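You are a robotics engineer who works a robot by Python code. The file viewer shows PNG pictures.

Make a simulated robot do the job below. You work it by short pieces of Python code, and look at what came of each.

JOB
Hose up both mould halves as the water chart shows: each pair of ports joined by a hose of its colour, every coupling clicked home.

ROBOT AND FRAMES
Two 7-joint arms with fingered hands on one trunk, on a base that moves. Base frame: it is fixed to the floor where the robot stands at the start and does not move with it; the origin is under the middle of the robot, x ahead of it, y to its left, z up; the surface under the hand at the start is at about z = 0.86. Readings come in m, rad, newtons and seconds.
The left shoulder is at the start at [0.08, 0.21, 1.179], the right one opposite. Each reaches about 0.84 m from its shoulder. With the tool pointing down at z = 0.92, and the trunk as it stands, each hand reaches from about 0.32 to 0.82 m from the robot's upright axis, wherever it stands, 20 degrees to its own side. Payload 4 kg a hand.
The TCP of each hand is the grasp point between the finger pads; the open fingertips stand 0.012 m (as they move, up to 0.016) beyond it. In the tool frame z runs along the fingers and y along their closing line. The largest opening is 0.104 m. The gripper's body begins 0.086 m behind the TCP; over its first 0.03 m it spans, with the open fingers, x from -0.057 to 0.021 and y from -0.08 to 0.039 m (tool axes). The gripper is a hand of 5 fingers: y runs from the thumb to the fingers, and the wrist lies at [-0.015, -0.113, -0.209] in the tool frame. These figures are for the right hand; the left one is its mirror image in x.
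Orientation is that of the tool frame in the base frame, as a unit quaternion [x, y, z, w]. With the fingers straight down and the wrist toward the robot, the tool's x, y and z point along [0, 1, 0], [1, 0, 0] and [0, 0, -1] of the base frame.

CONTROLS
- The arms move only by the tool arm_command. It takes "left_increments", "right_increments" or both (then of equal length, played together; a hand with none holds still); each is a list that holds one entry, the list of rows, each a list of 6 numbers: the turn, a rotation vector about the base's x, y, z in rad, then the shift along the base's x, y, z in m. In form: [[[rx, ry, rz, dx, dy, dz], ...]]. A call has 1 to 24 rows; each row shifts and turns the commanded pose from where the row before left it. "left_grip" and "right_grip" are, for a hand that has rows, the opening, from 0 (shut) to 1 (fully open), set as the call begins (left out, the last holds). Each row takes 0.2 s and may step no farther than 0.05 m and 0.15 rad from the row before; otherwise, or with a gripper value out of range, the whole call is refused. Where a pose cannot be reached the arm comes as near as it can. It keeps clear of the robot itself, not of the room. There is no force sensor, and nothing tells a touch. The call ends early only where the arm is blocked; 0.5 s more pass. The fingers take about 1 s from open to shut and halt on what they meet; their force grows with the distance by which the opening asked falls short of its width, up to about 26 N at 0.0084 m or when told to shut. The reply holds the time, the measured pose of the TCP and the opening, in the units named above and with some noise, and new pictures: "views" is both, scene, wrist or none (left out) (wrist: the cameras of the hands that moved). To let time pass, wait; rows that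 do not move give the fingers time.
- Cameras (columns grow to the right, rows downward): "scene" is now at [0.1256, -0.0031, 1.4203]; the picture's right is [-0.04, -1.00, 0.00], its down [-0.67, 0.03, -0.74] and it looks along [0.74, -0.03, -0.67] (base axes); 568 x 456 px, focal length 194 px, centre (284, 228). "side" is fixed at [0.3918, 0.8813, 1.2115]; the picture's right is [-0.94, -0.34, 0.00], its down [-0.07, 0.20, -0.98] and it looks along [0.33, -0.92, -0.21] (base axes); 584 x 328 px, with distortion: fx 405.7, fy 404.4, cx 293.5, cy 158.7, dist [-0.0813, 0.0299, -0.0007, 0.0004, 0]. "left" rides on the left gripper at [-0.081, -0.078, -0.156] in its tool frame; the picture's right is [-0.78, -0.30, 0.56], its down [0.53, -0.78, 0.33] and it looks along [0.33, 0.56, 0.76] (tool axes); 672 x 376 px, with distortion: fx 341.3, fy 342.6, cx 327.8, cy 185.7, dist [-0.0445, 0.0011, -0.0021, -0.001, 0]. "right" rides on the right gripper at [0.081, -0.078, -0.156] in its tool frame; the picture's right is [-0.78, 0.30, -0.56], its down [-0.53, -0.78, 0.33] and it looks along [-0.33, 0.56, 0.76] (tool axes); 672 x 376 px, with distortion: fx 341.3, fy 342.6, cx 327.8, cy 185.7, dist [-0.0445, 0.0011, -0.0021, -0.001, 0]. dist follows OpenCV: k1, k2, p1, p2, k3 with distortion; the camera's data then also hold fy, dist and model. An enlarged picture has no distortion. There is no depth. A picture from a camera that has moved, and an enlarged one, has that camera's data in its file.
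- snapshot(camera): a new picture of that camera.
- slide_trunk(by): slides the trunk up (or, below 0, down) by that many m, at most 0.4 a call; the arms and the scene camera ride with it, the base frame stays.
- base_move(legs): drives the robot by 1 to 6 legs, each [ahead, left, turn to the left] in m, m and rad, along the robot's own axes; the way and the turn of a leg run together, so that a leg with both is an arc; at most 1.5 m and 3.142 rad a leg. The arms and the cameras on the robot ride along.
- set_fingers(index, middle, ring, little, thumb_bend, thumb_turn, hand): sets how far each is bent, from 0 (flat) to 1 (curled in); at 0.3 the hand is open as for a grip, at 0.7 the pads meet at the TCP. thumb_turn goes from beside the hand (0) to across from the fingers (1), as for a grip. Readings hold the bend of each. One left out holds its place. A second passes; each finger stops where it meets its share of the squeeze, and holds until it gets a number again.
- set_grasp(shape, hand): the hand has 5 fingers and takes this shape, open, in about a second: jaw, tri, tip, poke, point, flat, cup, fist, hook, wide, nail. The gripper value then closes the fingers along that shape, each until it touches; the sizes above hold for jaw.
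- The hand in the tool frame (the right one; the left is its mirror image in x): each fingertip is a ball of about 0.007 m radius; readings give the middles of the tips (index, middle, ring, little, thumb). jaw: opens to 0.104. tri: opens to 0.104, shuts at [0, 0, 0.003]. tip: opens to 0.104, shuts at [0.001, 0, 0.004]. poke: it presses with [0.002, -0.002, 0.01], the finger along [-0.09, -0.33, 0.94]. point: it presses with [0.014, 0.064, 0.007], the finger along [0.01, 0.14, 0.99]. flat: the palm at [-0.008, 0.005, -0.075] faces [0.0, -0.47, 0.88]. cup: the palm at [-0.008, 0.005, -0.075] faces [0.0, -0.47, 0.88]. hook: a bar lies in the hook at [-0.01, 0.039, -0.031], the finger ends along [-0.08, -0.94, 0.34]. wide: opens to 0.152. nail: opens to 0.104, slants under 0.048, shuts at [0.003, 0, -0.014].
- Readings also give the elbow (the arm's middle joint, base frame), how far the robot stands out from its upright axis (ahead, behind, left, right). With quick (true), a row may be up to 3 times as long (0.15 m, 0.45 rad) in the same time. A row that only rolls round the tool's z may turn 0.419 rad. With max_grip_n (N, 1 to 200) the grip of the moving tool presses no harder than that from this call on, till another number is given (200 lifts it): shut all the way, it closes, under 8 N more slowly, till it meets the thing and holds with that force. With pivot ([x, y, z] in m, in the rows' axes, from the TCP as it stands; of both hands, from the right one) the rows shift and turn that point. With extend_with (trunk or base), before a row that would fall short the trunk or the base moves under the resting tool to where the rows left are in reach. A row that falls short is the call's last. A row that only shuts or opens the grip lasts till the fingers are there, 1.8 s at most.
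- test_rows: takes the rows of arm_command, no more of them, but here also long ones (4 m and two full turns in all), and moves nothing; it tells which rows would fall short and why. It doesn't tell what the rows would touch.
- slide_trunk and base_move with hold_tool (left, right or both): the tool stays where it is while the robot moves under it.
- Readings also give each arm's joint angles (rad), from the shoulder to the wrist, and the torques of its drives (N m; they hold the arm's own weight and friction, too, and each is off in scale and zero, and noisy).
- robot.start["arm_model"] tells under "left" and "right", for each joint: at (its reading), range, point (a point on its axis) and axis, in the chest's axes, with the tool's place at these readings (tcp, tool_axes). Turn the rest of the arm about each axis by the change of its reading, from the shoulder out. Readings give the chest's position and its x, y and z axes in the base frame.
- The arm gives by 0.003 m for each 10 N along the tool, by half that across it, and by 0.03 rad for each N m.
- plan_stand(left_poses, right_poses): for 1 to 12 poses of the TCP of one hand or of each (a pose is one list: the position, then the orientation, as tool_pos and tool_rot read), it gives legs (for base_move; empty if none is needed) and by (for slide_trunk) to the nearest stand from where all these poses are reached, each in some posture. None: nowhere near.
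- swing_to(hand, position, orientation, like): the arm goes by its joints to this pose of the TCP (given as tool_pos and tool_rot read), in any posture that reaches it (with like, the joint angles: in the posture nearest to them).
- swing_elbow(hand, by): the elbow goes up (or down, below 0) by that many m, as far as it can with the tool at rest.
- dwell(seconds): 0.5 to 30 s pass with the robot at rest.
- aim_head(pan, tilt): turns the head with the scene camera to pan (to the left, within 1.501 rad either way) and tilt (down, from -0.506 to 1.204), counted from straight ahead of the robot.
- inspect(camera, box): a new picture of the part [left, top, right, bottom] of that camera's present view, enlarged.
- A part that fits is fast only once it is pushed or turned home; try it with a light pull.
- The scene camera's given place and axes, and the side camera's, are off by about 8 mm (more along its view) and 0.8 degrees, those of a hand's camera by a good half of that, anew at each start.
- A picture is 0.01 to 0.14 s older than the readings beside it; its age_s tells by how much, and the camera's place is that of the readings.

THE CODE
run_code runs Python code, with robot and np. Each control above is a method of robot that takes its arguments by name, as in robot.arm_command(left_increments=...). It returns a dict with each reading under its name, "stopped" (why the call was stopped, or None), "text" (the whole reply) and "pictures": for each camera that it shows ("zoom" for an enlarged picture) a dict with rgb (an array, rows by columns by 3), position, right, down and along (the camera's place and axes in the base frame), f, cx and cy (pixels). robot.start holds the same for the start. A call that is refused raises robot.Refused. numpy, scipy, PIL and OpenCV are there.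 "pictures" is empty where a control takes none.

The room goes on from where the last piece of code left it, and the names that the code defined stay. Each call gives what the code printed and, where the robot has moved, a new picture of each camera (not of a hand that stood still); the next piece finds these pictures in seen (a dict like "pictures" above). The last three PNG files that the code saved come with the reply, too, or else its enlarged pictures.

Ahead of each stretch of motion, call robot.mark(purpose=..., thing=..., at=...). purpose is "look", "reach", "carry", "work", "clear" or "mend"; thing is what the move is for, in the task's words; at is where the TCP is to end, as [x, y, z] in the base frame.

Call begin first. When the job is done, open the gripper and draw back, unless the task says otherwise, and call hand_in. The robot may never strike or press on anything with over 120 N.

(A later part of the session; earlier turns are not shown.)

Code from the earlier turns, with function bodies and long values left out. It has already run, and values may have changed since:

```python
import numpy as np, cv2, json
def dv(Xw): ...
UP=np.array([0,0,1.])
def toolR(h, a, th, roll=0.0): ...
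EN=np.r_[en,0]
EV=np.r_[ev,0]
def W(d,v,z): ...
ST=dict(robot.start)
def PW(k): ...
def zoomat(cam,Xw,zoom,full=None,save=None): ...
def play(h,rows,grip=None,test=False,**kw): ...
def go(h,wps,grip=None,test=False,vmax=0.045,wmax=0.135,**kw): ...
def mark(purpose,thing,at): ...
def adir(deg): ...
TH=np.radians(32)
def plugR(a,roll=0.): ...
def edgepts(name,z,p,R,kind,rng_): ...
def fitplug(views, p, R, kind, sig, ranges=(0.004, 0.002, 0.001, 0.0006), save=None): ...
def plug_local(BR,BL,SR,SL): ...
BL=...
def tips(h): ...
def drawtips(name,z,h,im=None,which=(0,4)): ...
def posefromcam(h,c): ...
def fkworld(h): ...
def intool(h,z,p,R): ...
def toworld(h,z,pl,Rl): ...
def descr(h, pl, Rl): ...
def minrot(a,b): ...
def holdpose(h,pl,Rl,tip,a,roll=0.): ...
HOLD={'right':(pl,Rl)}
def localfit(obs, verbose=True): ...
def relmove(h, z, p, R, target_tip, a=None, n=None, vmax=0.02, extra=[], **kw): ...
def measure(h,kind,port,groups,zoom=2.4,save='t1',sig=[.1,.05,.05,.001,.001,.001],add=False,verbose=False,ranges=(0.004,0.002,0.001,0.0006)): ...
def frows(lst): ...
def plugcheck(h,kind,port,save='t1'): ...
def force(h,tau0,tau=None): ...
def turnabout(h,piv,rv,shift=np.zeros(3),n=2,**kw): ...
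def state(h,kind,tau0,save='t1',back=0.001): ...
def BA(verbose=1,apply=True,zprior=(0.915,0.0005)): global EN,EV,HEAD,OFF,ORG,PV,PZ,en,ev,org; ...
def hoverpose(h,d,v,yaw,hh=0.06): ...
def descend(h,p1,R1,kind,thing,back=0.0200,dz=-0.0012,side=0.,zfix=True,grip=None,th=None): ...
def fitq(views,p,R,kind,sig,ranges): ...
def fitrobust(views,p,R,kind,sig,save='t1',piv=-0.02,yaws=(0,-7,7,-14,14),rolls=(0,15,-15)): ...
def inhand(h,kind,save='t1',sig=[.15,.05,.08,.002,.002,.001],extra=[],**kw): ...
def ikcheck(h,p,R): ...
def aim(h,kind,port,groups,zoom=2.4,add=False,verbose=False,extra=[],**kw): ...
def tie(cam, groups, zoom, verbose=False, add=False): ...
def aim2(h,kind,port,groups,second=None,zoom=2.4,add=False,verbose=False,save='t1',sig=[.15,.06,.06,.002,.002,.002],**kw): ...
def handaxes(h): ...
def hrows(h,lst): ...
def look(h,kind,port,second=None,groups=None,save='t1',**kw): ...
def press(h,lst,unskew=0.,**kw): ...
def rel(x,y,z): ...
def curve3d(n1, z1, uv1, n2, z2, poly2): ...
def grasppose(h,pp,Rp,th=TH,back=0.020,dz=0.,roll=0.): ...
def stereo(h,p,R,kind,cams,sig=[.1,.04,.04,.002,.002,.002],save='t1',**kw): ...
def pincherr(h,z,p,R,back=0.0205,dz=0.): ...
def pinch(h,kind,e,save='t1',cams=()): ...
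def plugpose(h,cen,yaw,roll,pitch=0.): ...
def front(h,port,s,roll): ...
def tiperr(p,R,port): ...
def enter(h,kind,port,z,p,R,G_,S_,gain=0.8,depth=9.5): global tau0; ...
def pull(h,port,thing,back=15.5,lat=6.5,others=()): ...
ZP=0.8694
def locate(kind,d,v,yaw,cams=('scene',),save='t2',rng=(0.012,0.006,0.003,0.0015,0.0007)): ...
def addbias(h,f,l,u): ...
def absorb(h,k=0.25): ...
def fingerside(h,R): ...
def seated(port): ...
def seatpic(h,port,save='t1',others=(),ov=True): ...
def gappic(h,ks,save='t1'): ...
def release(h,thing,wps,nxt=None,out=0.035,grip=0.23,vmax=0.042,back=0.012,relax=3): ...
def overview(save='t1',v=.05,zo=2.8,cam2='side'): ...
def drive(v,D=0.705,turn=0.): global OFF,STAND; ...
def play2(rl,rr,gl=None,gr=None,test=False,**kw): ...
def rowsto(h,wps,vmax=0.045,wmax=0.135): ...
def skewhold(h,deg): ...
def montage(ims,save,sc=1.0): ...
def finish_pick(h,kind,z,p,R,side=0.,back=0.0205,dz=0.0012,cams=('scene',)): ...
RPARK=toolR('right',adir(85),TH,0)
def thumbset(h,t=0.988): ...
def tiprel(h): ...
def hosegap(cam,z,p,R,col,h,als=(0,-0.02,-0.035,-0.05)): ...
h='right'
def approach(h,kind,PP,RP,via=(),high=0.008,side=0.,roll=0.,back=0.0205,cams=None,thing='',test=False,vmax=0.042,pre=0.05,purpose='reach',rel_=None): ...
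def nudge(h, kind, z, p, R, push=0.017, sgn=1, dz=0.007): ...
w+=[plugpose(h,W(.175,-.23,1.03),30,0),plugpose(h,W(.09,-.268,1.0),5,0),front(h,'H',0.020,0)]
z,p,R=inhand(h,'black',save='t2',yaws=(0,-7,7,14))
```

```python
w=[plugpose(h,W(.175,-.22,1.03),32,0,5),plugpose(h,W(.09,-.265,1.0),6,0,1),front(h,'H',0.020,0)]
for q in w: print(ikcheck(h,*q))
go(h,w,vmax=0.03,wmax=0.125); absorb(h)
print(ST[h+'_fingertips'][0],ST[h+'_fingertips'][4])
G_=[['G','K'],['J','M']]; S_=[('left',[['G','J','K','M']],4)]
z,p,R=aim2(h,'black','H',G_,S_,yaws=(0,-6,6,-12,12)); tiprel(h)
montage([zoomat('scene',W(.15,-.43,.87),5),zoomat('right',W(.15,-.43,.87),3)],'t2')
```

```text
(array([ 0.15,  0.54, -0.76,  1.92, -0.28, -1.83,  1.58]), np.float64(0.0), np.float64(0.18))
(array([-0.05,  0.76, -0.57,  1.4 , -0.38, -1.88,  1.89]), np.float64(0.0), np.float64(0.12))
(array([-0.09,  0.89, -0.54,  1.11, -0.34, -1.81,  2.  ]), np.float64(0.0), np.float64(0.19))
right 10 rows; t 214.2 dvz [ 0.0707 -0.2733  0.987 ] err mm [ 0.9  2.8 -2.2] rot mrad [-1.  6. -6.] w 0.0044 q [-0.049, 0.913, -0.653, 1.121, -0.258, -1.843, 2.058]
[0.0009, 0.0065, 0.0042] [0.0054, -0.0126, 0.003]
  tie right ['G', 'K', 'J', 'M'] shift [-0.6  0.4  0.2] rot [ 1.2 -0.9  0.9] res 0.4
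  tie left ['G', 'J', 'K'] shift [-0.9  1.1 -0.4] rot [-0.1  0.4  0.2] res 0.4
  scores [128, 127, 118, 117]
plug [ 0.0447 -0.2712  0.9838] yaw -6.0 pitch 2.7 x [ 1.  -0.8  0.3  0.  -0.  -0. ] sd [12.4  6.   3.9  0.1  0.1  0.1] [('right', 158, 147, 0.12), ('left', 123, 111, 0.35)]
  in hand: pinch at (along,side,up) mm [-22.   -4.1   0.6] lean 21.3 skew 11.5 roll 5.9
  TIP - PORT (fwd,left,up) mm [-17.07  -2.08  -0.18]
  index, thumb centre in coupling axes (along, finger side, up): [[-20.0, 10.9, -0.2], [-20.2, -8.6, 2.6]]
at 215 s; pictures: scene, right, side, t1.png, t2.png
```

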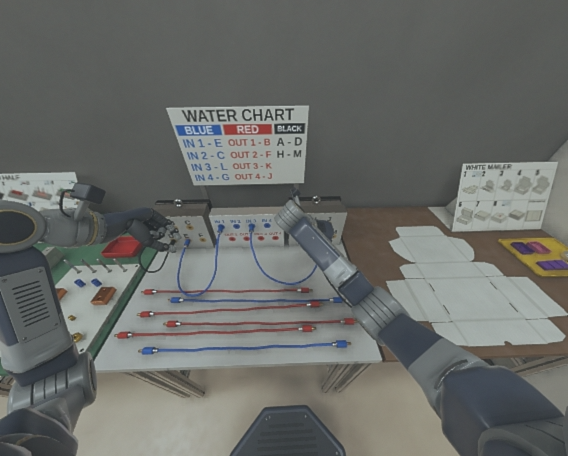

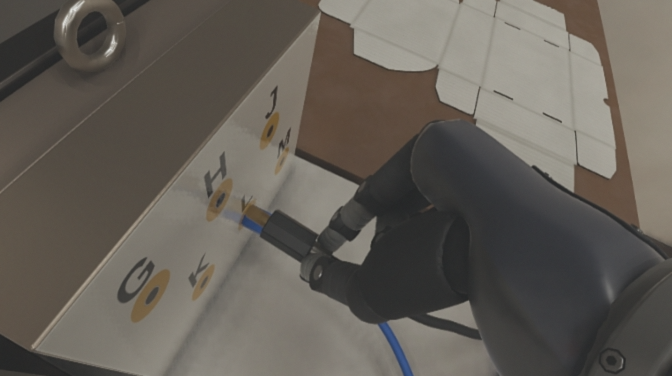

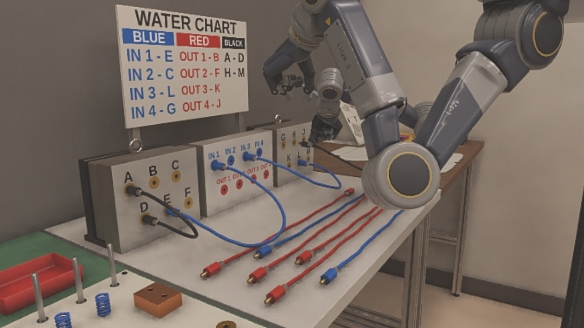

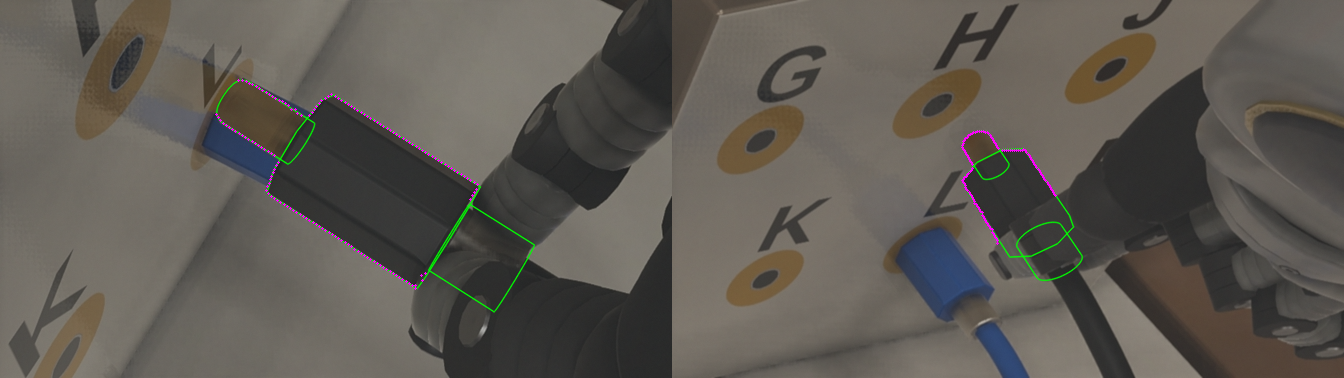

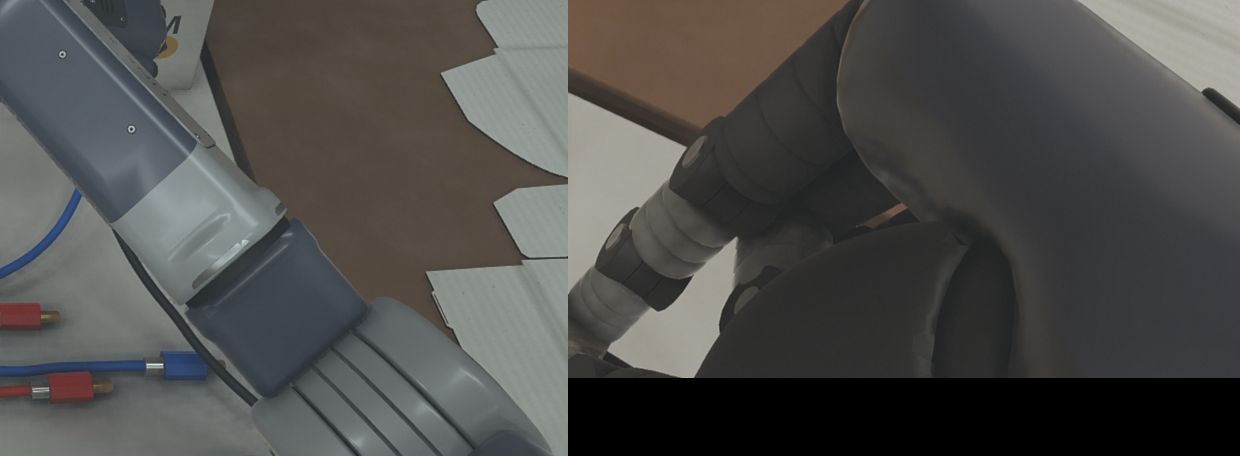

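```python
def close_in(h,kind,port,z,p,R,G_,S_,thing,auto=True,lim=1.8):
    mark('work',thing+' into '+port,front(h,port,-0.014,0)[0])
    play(h,relmove(h,z,p,R,PW(port)-EN*0.0035,vmax=0.008))
    z,p,R=aim2(h,kind,port,G_,S_); tiprel(h)
    e=tiperr(p,R,port); ang=np.degrees(np.arccos(R[:,0]@EN))
    if auto and np.hypot(*e[1:])<lim and ang<2.5 and e[0]<-1:
        z,p,R=enter(h,kind,port,z,p,R,G_,S_,depth=10.5)
    else: print('  NOT ENTERED',e.round(1),ang.round(1))
    return z,p,R
z,p,R=close_in(h,'black','H',z,p,R,G_,S_,'left coupling of second black hose')
```

```text
right 2 rows; t 215.7 dvz [ 0.0568 -0.277   0.991 ] err mm [ 0.6  2.  -0.4] rot mrad [ 1. -4. -1.] w 0.0044 q [-0.005, 0.944, -0.674, 1.108, -0.185, -1.782, 1.944]
  tie right ['G', 'K', 'J', 'M'] shift [-2.4  0.7  1.6] rot [ 5.  -0.8  0.8] res 2.6
  tie left ['G', 'J', 'K'] shift [-0.3  0.6 -0.9] rot [0.2 0.7 0.8] res 0.6
  scores [133, 130, 125, 126]
plug [ 0.0314 -0.2715  0.9873] yaw 0.4 pitch 1.3 x [ 0.4  6.7 -4.7 -0.   0.   0. ] sd [12.4  6.3  4.4  0.   0.1  0.1] [('right', 168, 158, 0.2), ('left', 112, 84, 0.51)]
  in hand: pinch at (along,side,up) mm [-22.   -4.1   0.6] lean 20.2 skew 11.2 roll 7.4
  TIP - PORT (fwd,left,up) mm [-3.51  0.75  2.6 ]
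  index, thumb centre in coupling axes (along, finger side, up): [[-20.1, 10.9, -0.3], [-20.1, -8.6, 2.4]]
  NOT ENTERED [-3.5  0.7  2.6] 1.4
at 216 s; pictures: scene, right, side, t1.png
```

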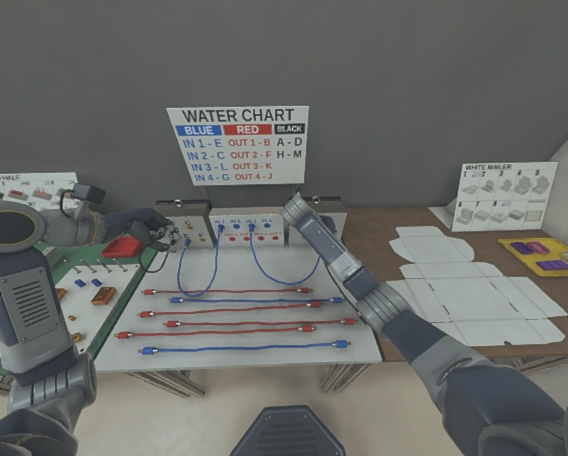

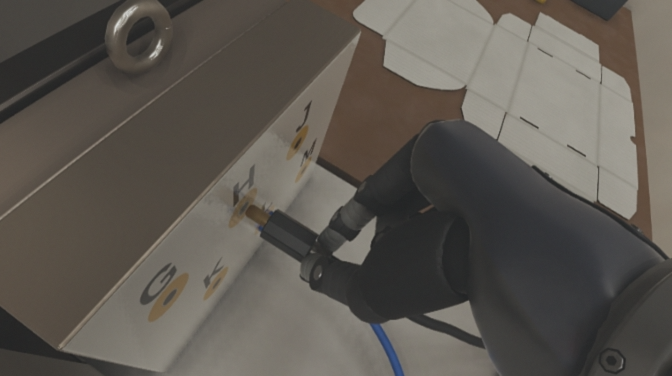

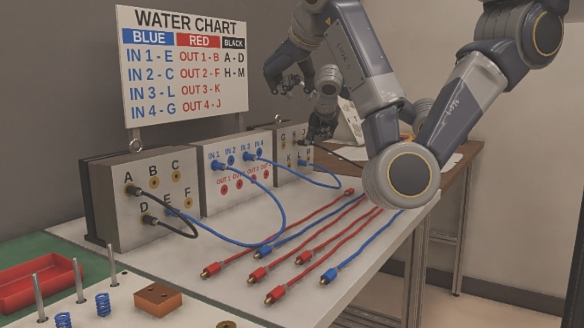

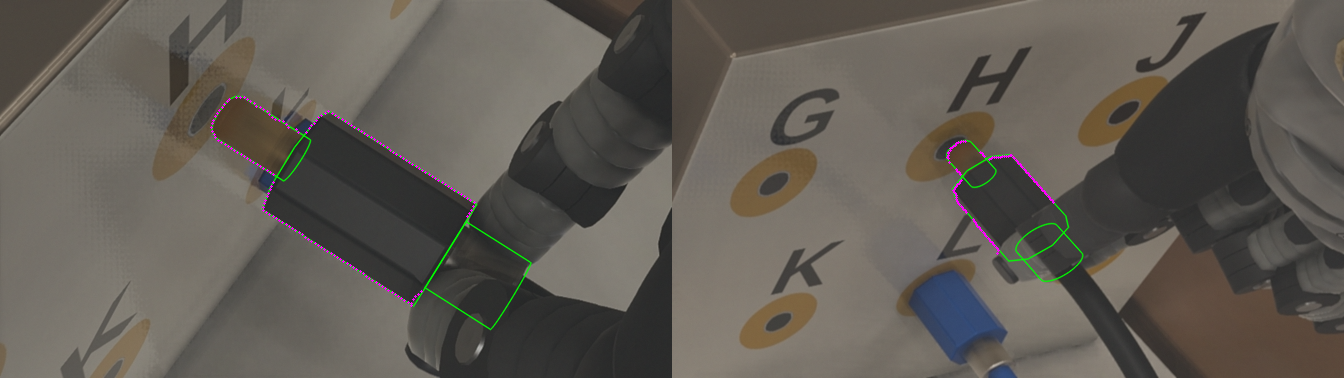

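```python
G_=[['G','K'],['J']]; S_=[('left',[['G','K']],4)]
z,p,R=aim2(h,'black','H',G_,S_)
def trim(h,kind,port,z,p,R,G_,S_,lim=1.6):
    play(h,relmove(h,z,p,R,PW(port)-EN*0.002,vmax=0.008))
    z,p,R=aim2(h,kind,port,G_,S_)
    e=tiperr(p,R,port); ang=np.degrees(np.arccos(R[:,0]@EN))
    if np.hypot(*e[1:])<lim and ang<2.5: z,p,R=enter(h,kind,port,z,p,R,G_,S_,depth=10.5)
    else: print('  NOT ENTERED',e.round(1),ang.round(1))
    return z,p,R
z,p,R=trim(h,'black','H',z,p,R,G_,S_)
```

```text
tie right ['G', 'K', 'J'] shift [-2.4  0.6  1.5] rot [ 2.7 -0.4  0.2] res 0.9
  tie left ['G', 'K'] shift [-0.6  0.9 -0.6] rot [ 0.2  0.4 -0.2] res 0.3
  scores [130, 130, 121, 123]
plug [ 0.0313 -0.2717  0.9871] yaw 0.5 pitch 1.5 x [-0.1 -0.  -0.3  0.  -0.  -0. ] sd [13.2  5.8  4.   0.   0.1  0.1] [('right', 169, 161, 0.24), ('left', 112, 111, 0.46)]
  in hand: pinch at (along,side,up) mm [-22.1  -3.8   1. ] lean 20.1 skew 11.1 roll 6.8
  TIP - PORT (fwd,left,up) mm [-3.48  0.6   2.49]
right 1 rows; t 216.2 dvz [ 0.056  -0.2752  0.9911] err mm [-0.1  3.9  0.8] rot mrad [ 3.  0. -1.] w 0.0044 q [-0.019, 0.969, -0.661, 1.063, -0.168, -1.792, 1.934]
  tie right ['G', 'K', 'J'] shift [-0.9 -0.5  2.3] rot [ 1.1 -1.3  2.4] res 0.8
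  tie left ['G', 'K'] shift [-0.8  1.  -0.7] rot [ 0.2  0.5 -0.2] res 0.4
  scores [135, 135, 123, 125]
plug [ 0.0301 -0.271   0.9862] yaw -0.2 pitch -0.4 x [ 0.1 -1.9  1.3  0.  -0.  -0. ] sd [11.3  5.9  4.2  0.   0.1  0.1] [('right', 165, 159, 0.12), ('left', 108, 79, 0.4)]
  in hand: pinch at (along,side,up) mm [-21.9  -4.6  -0.1] lean 20.2 skew 11.2 roll 8.4
  TIP - PORT (fwd,left,up) mm [-2.28  0.98  0.71]
right 4 rows; t 217.3 dvz [ 0.046  -0.2772  0.988 ] err mm [-2.8  2.7 -1.7] rot mrad [ 3.  5. -1.] w 0.0045 q [-0.033, 0.998, -0.651, 0.995, -0.161, -1.756, 1.93]
  F fwd,thumbward,handward 7.4 0.5 -0.4 idx [0.0009, 0.0065, 0.0042] thumb [0.004, -0.013, 0.0033]
  no ports seen by right
  tie left ['G', 'K'] shift [-1.  -0.7 -0. ] rot [-0.5  0.4 -0.1] res 0.3
  scores [102, 103, 103, 102]
plug [ 0.0231 -0.2732  0.9849] yaw 2.4 pitch 2.1 x [ 0.1 -0.2  0.1  0.  -0.  -0. ] sd [13.  12.6  5.6  0.1  0.1  0.1] [('right', 130, 120, 0.25), ('left', 66, 58, 0.09)]
  in hand: pinch at (along,side,up) mm [-21.3  -3.6   1.3] lean 17.6 skew 8.7 roll -2.6
  TIP - PORT (fwd,left,up) mm [4.69 0.06 0.66]
  rear is off (thumbward,handward) deg -2.4 -2.1
at 217 s; pictures: scene, right, side, t1.png
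```

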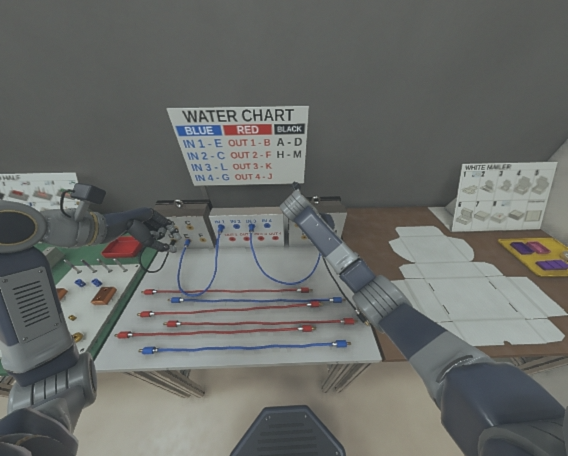

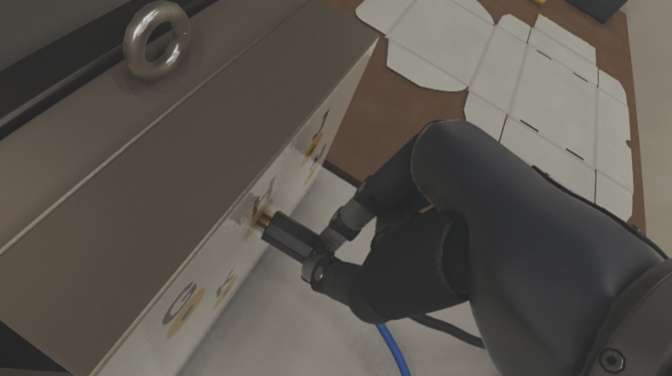

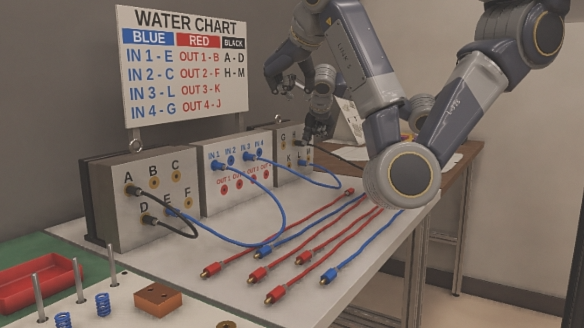

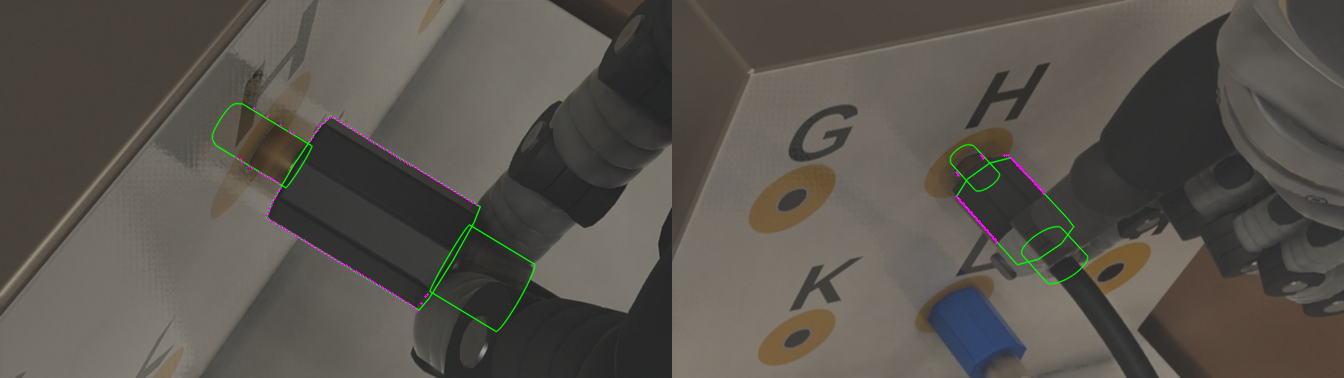

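```python
press(h,[(1.0,1.5,1.3),(2.5,1.0,0.6),(2.0,0.6,0)])
z,p,R=look(h,'black','H',S_,G_); tiprel(h)
et,eu=handaxes(h); ot,ou=-np.degrees(R[:,0]@et),-np.degrees(R[:,0]@eu); e=tiperr(p,R,'H')
if e[0]>7 and abs(ot)<2.2 and abs(ou)<1.8:
    press(h,[(3,1.5-0.4*ot,-0.5*ou),(3,1.4,0),(3,1.0,0),(2.5,.6,0)])
    seatpic(h,'H',others=('left',),save='t2')
```

```text
right 3 rows; t 218.4 dvz [ 0.043  -0.2759  0.9902] err mm [-5.3  1.  -1.5] rot mrad [-1.  9. -3.] w 0.0045 q [-0.047, 1.018, -0.646, 0.958, -0.157, -1.747, 1.932]
  F fwd,thumbward,handward 14.4 1.9 -0.3 idx [0.0009, 0.0065, 0.0042] thumb [0.004, -0.013, 0.0033]
  tie right ['G', 'K', 'J'] shift [-1.7 -0.5  3.3] rot [ 3.  -2.6  2.1] res 1.8
  tie left ['G', 'K'] shift [-0.7 -0.5  0.3] rot [-0.5  0.8 -0.3] res 0.5
  scores [96, 97, 91, 96]
plug [ 0.0188 -0.2702  0.987 ] yaw -0.1 pitch 0.0 x [ 0.2  0.5 -0.4 -0.   0.   0. ] sd [ 9.8 14.7 11.3  0.1  0.1  0.1] [('right', 109, 107, 0.15), ('left', 56, 48, 0.37)]
  in hand: pinch at (along,side,up) mm [-19.7  -5.9  -2.1] lean 19.4 skew 11.0 roll 11.8
  TIP - PORT (fwd,left,up) mm [9.06 1.84 1.65]
  rear is off (thumbward,handward) deg 0.1 -0.0
  index, thumb centre in coupling axes (along, finger side, up): [[-17.9, 12.1, -3.6], [-19.0, -7.6, -1.7]]
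right 4 rows; t 219.7 dvz [ 0.0363 -0.2735  0.9893] err mm [-10.2  -1.1  -2.5] rot mrad [ 0. 15. -9.] w 0.0047 q [-0.072, 1.051, -0.635, 0.885, -0.152, -1.726, 1.939]
  F fwd,thumbward,handward 27.7 4.6 -3.0 idx [0.0011, 0.0093, 0.0047] thumb [0.0021, -0.0109, 0.0033]
at 220 s; pictures: scene, right, side, t1.png, t2.png
```

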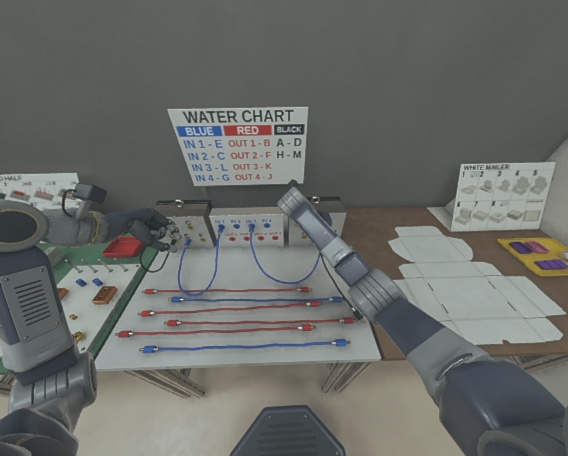

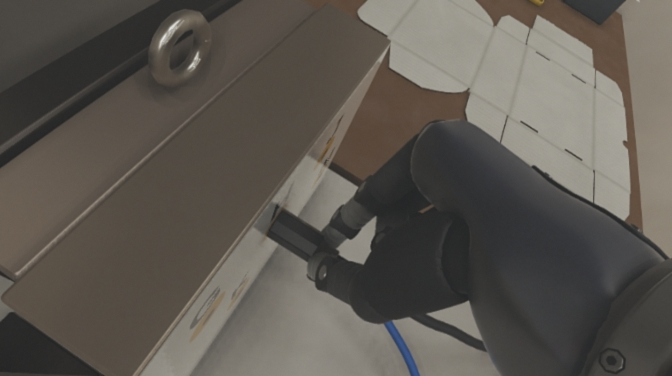

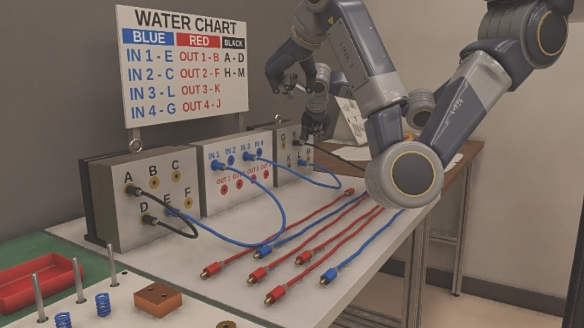

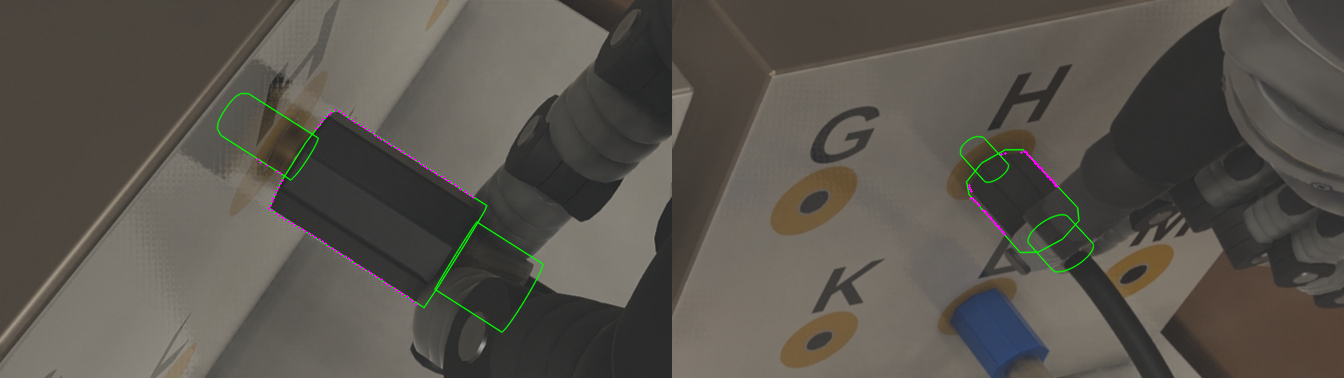

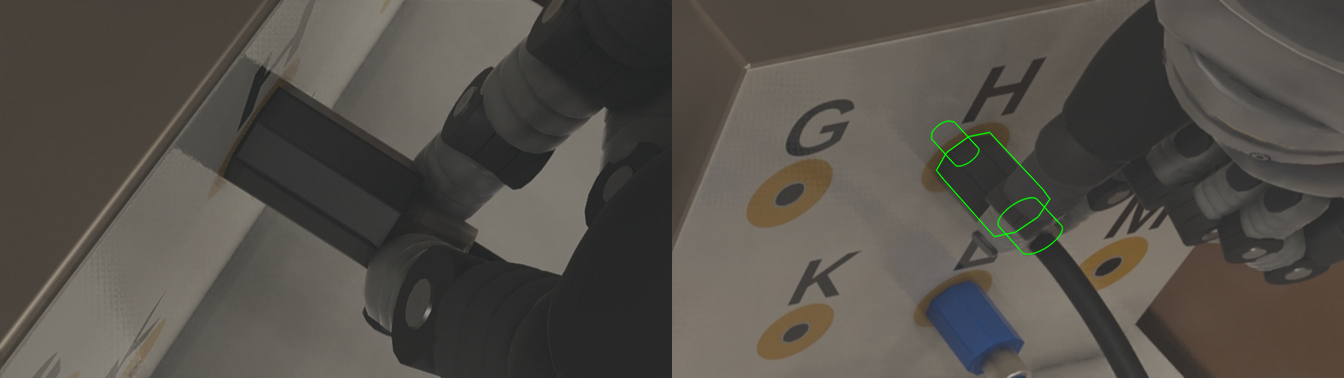

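```python
pull(h,'H','coupling in H',back=17.5,lat=5,others=('left',))
```

```text
right 3 rows; t 220.7 dvz [ 0.0424 -0.2744  0.9947] err mm [1.3 3.  3. ] rot mrad [ 2. -4.  1.] w 0.0 q [-0.042, 1.007, -0.642, 0.993, -0.168, -1.759, 1.93]
  F fwd,thumbward,handward -2.3 -0.9 -3.0 idx [0.0006, 0.0079, 0.0049] thumb [0.004, -0.0056, 0.0007]
at 221 s; pictures: scene, right, side, t1.png
```

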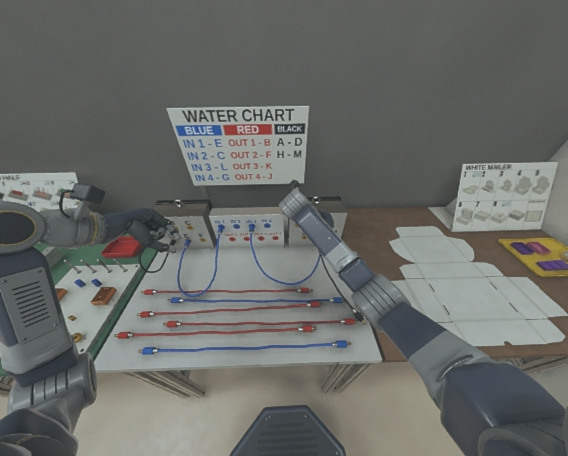

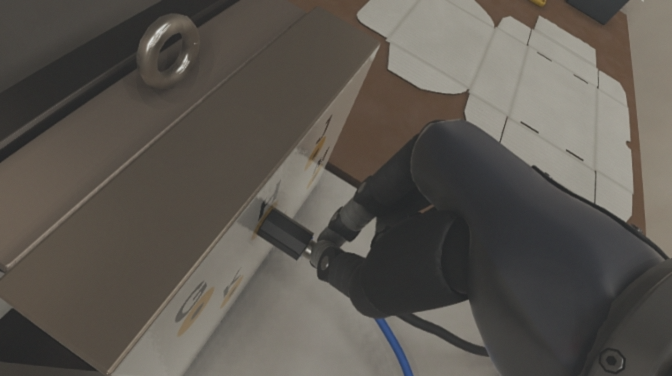

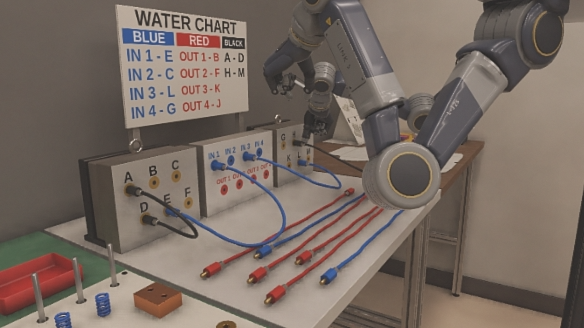

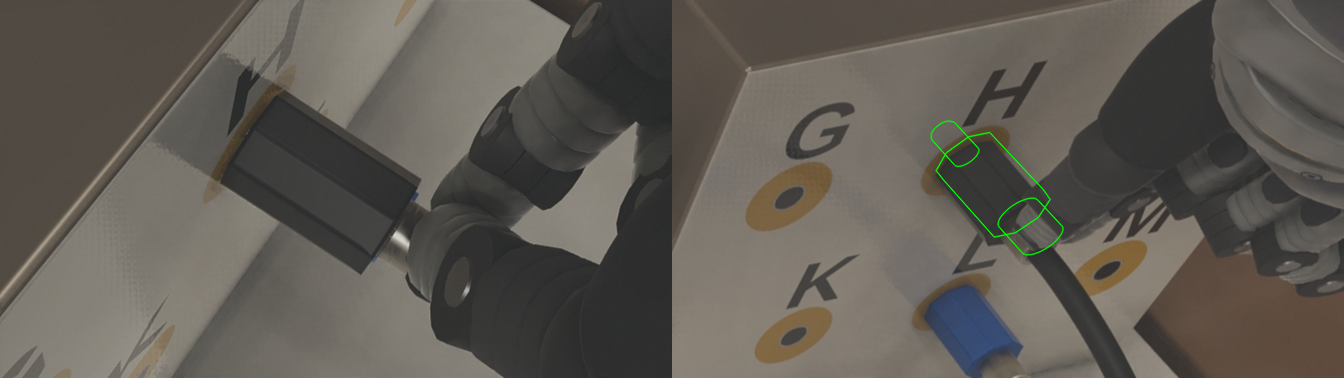

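```python
release(h,'coupling in H',[(rel(.57,-.19,1.12),toolR(h,adir(35),TH,0)),(rel(.46,-.25,1.16),RPARK)],relax=0)
overview('t1',v=-.3,zo=2.6,cam2='right')
def seatfit(port,kind,cams,groups,save='t2'):
    views=[]
    for c in cams:
        f=tie(c,groups,3.5 if c in('left','right') else 5)
        if f: views.append((c,f(zoomat(c,PW(port)-EN*0.015,6))))
    p,R=fitrobust(views,seated(port),plugR(EN),kind,[.5,.03,.03,.003,.0005,.0005],save=save,yaws=(0,),rolls=(0,11,22,33))
    print('  ',port,'gap to the face mm',round((dv(p)[0]-BL/2)*1000,2))
seatfit('H','black',('left','right'),[['G','J','K','M']])
seatfit('L','blue',('left','right'),[['G','J','K','M']],'t3')
```

```text
right 2 rows; t 222.0 dvz [ 0.0436 -0.2749  0.9924] err mm [0.1 2.5 0.7] rot mrad [ 3.  3. -1.] w 0.0224 q [-0.042, 1.004, -0.642, 0.993, -0.168, -1.759, 1.929]
right 12 rows; t 225.6 dvz [ 0.2414 -0.3931  1.1587] err mm [ 0.6  2.6 -1.3] rot mrad [-1. -3.  1.] w 0.0224 q [0.869, 0.86, -0.389, 1.948, 1.059, -1.883, 0.576]
  tie left ['G', 'J', 'K', 'M'] shift [0.4 0.1 0.5] rot [-3.5  0.4  0. ] res 3.0
  tie right ['G', 'J', 'K', 'M'] shift [-1.3  0.2 -0.4] rot [0.5 0.3 0. ] res 0.7
  scores [95, 95, 95, 87, 92]
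plug [ 0.0147 -0.2724  0.9846] yaw 0.2 pitch 2.6 x [ 0.4 -1.8  1.   0.  -0.  -0. ] sd [9.2 4.8 3.7 0.1 0.  0. ] [('left', 122, 105, 0.17), ('right', 96, 84, 0.26)]
   H gap to the face mm 0.8
  tie left ['G', 'J', 'K', 'M'] shift [0.4 0.1 0.5] rot [-3.5  0.4 -0. ] res 3.0
  tie right ['G', 'J', 'K', 'M'] shift [-1.2  0.2 -0.5] rot [ 0.1  0.5 -0.2] res 0.3
  scores [112, 112, 112, 91, 113]
plug [ 0.0142 -0.3016  0.9144] yaw -0.9 pitch 2.0 x [ 2.5 -0.3  0.1  0.  -0.  -0. ] sd [18.2  4.5  5.2  0.1  0.   0. ] [('left', 124, 124, 0.19), ('right', 117, 115, 0.24)]
   L gap to the face mm 0.24
at 226 s; pictures: scene, right, side, t1.png, t2.png, t3.png
```

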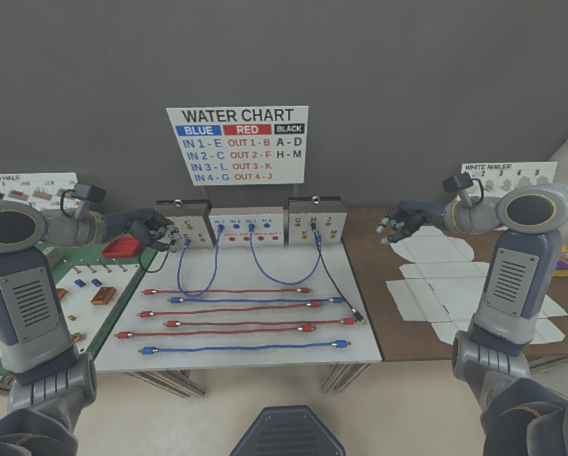

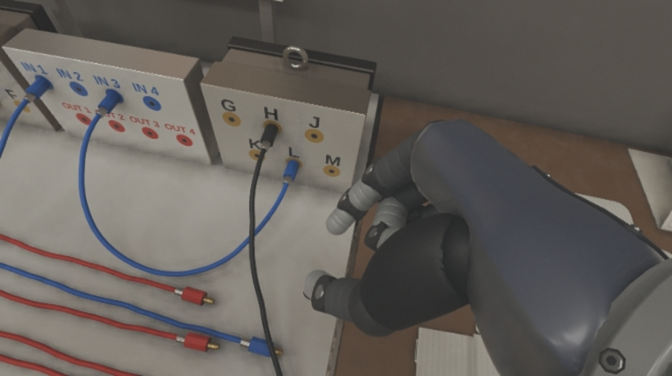

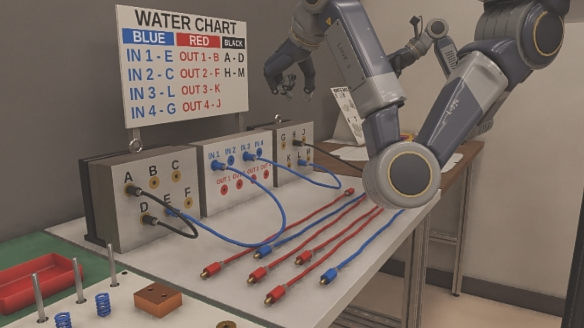

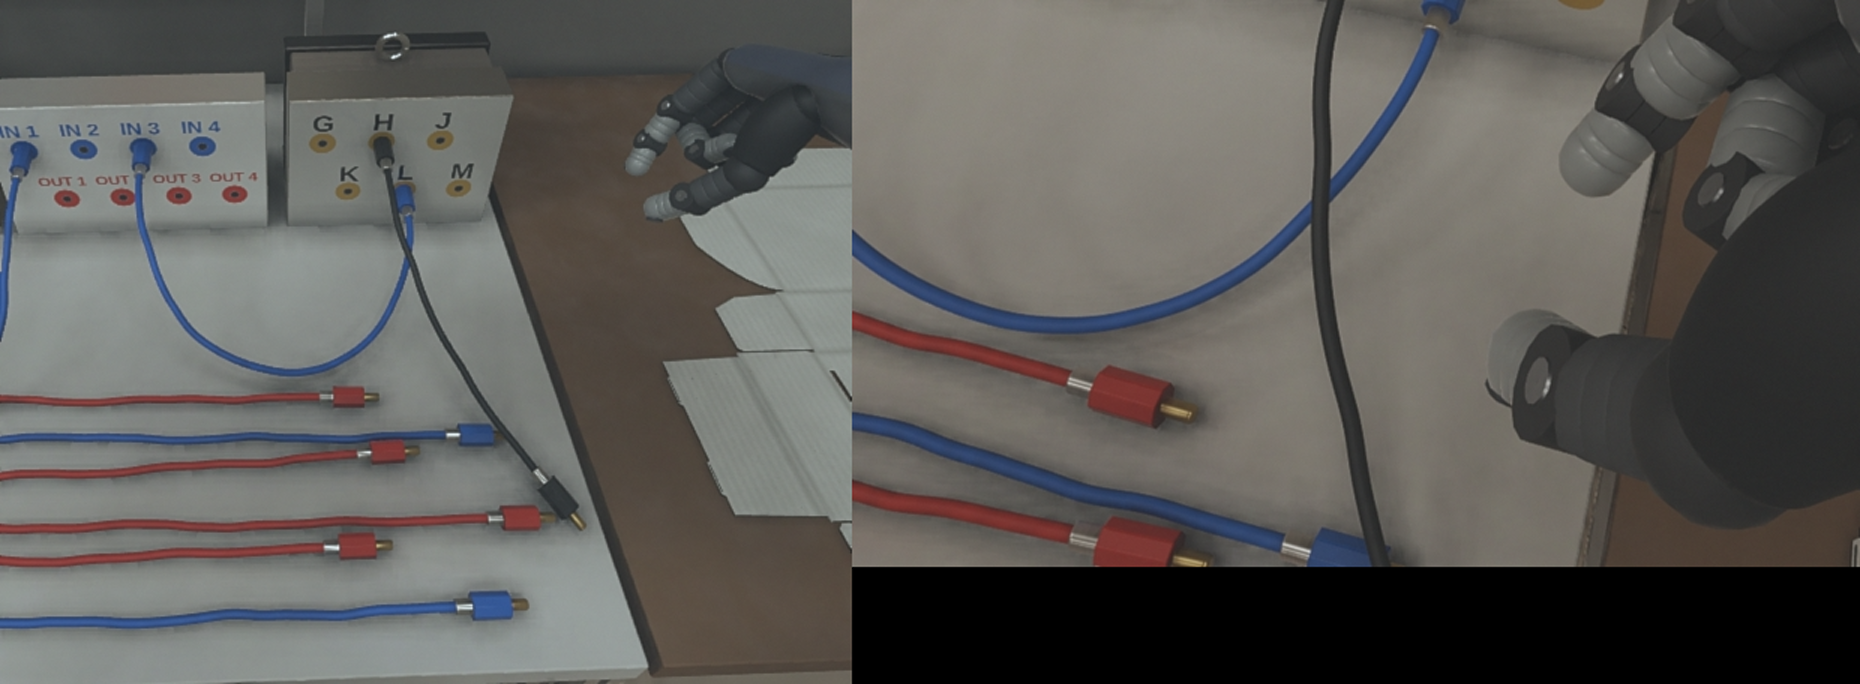

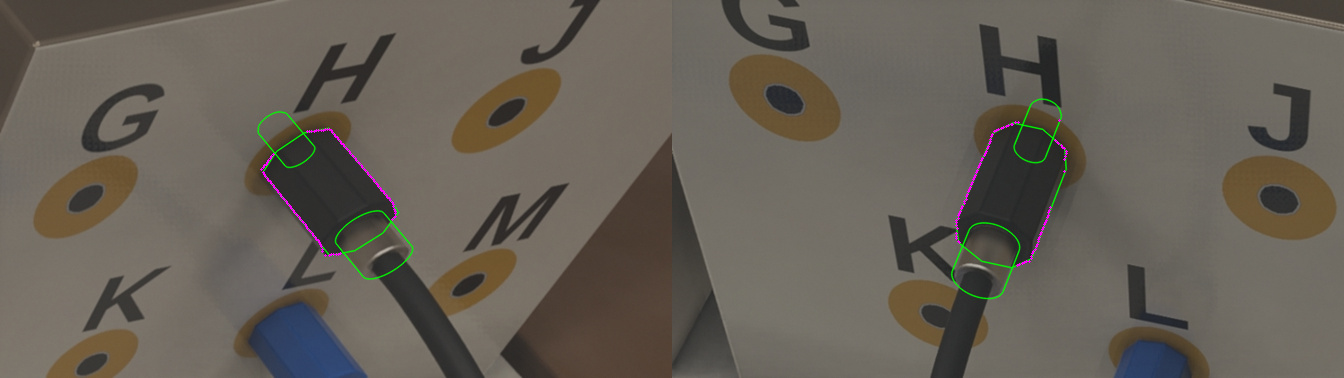

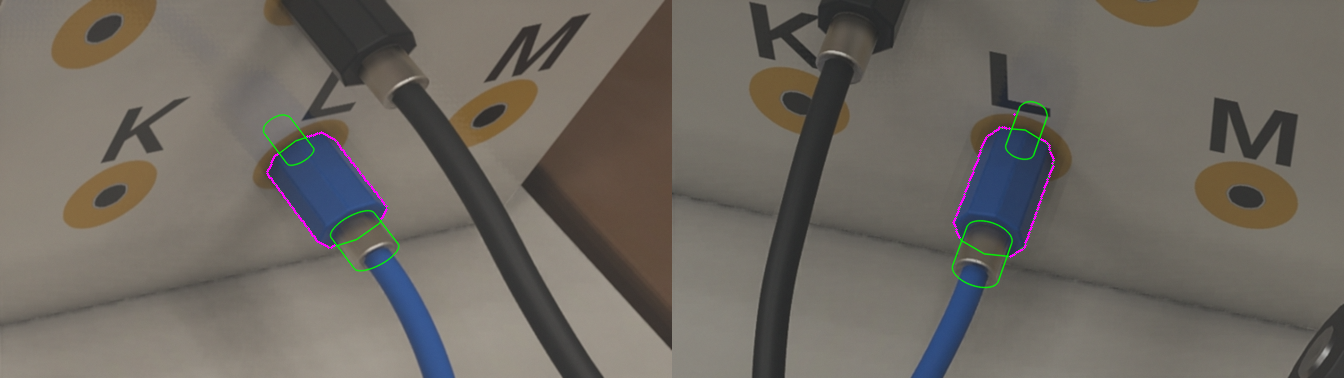

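```python
mark('reach','right coupling of second black hose',W(.288,-.378,.873))
drive(-0.42)
h='left'
PP,RP=locate('black',.305,-.39,-145,cams=('scene','left','right'),save='t2')
approach(h,'black',PP,RP,test=True)
```

```text
base at [ 0.7084 -0.4161] turn -0.0031
left cmd-meas [-0.5  1.3 -0.9]
right cmd-meas [-2.   5.8  0.6]
plug [ 0.3138 -0.3825  0.8688] yaw -150.5 pitch -0.3 x [ 21.4   3.6 -95.3   2.9 -11.2  -0.6] sd [34.   4.7  3.9  0.1  0.1  0.1] [('scene', 96, 41, 1.1), ('left', 152, 139, 0.12), ('right', 50, 18, 1.41)]
(array([ 0.63,  0.54, -0.97,  1.36,  1.25, -1.48, -0.54]), np.float64(0.0), np.float64(0.53))
11 every row is in reach
left fingertips at the last pose, as now bent (base frame): [[0.512, -0.358, 0.879], [0.537, -0.324, 0.918], [0.554, -0.316, 0.916], [0.566, -0.311, 0.916], [0.5, -0.319, 0.879]]
at 228 s; pictures: scene, right, left, side, t2.png
```

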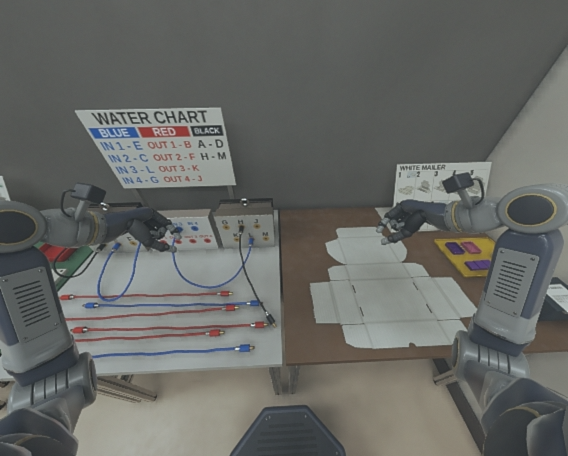

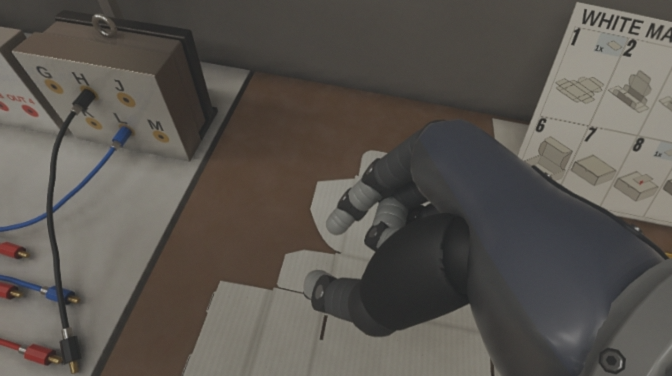

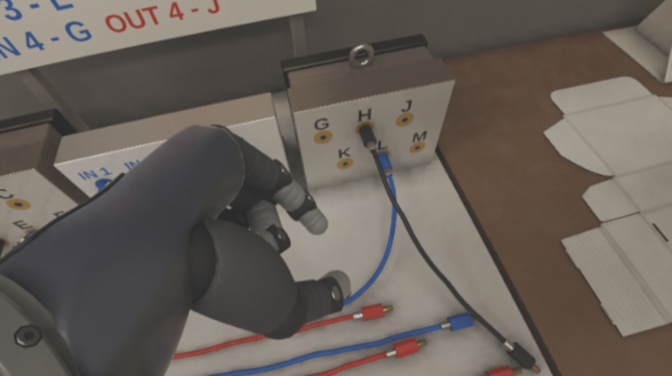

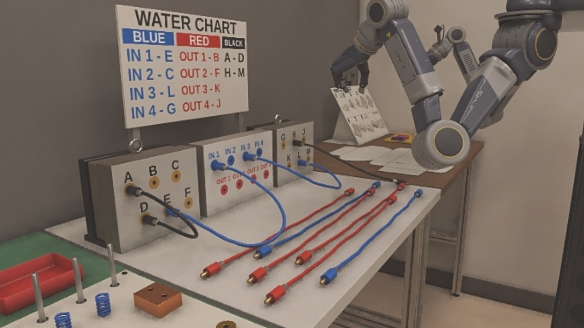

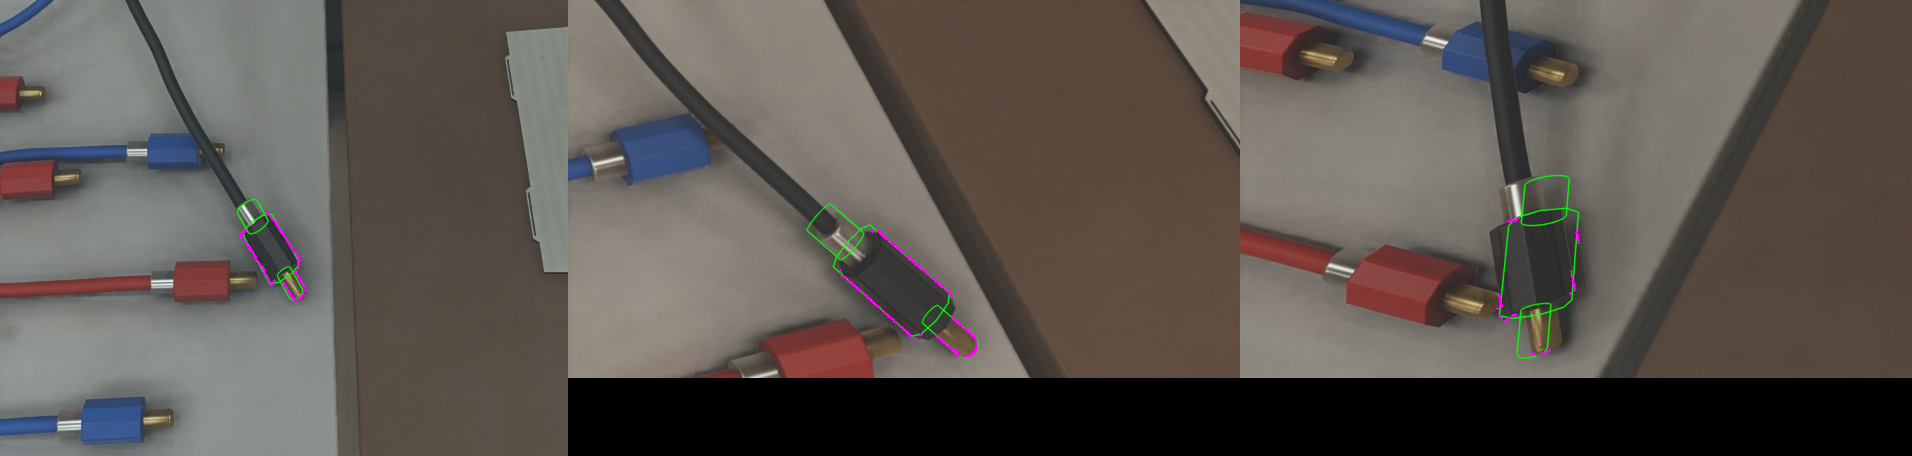

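```python
def locate3(kind,d,v,yaw,cams=('scene','left','right'),groups=None,pitch=0.,z0=None,save='t2',sig=[.3,.2,.15,.008,.008,.005]):
    a=adir(yaw)*np.cos(np.radians(pitch))+UP*np.sin(np.radians(pitch)); p=W(d,v,z0 or ZP); views=[]
    for c in cams:
        f=(tie(c,groups,3.2 if c in('left','right') else 5) if groups else None) or (lambda z:z)
        views.append((c,f(zoomat(c,p,6 if c in('scene','side') else 4.5))))
    p,R=fitplug(views,p,plugR(a),kind,sig,ranges=(0.006,0.004,0.003,0.0015,0.0007),save=save)
    return fitrobust(views,p,R,kind,sig,save=save,yaws=(0,),rolls=(0,15,-15))
PP,RP=locate3('black',.312,-.382,-150,groups=[['G','J','K','M']],pitch=-15,z0=.873)
```

```text
tie scene ['G', 'J', 'K', 'M'] shift [-0.7  0.5 -0. ] rot [ 0.5 -0.2  0.1] res 3.4
  tie left ['G', 'J', 'K', 'M'] shift [-1.2  0.8 -0.5] rot [-0.5  0.5  0.3] res 0.2
  tie right ['G', 'J', 'K', 'M'] shift [-0.1  0.2  0.2] rot [-0.6 -0.  -0.3] res 0.3
plug [ 0.3144 -0.3827  0.8721] yaw -144.2 pitch -15.3 x [-6.9  6.3 98.   2.6 -0.6 -0.2] sd [26.7  4.4  1.9  0.1  0.   0.1] [('scene', 104, 85, 0.52), ('left', 191, 185, 0.22), ('right', 183, 150, 0.33)]
  scores [55, 55, 54, 61]
plug [ 0.3144 -0.3827  0.8721] yaw -144.2 pitch -15.3 x [39.4  0.3 -0.  -0.  -0.   0. ] sd [27.9  4.   1.9  0.1  0.   0.1] [('scene', 106, 84, 0.47), ('left', 190, 183, 0.22), ('right', 180, 149, 0.34)]
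at 228 s; pictures: t2.png
```

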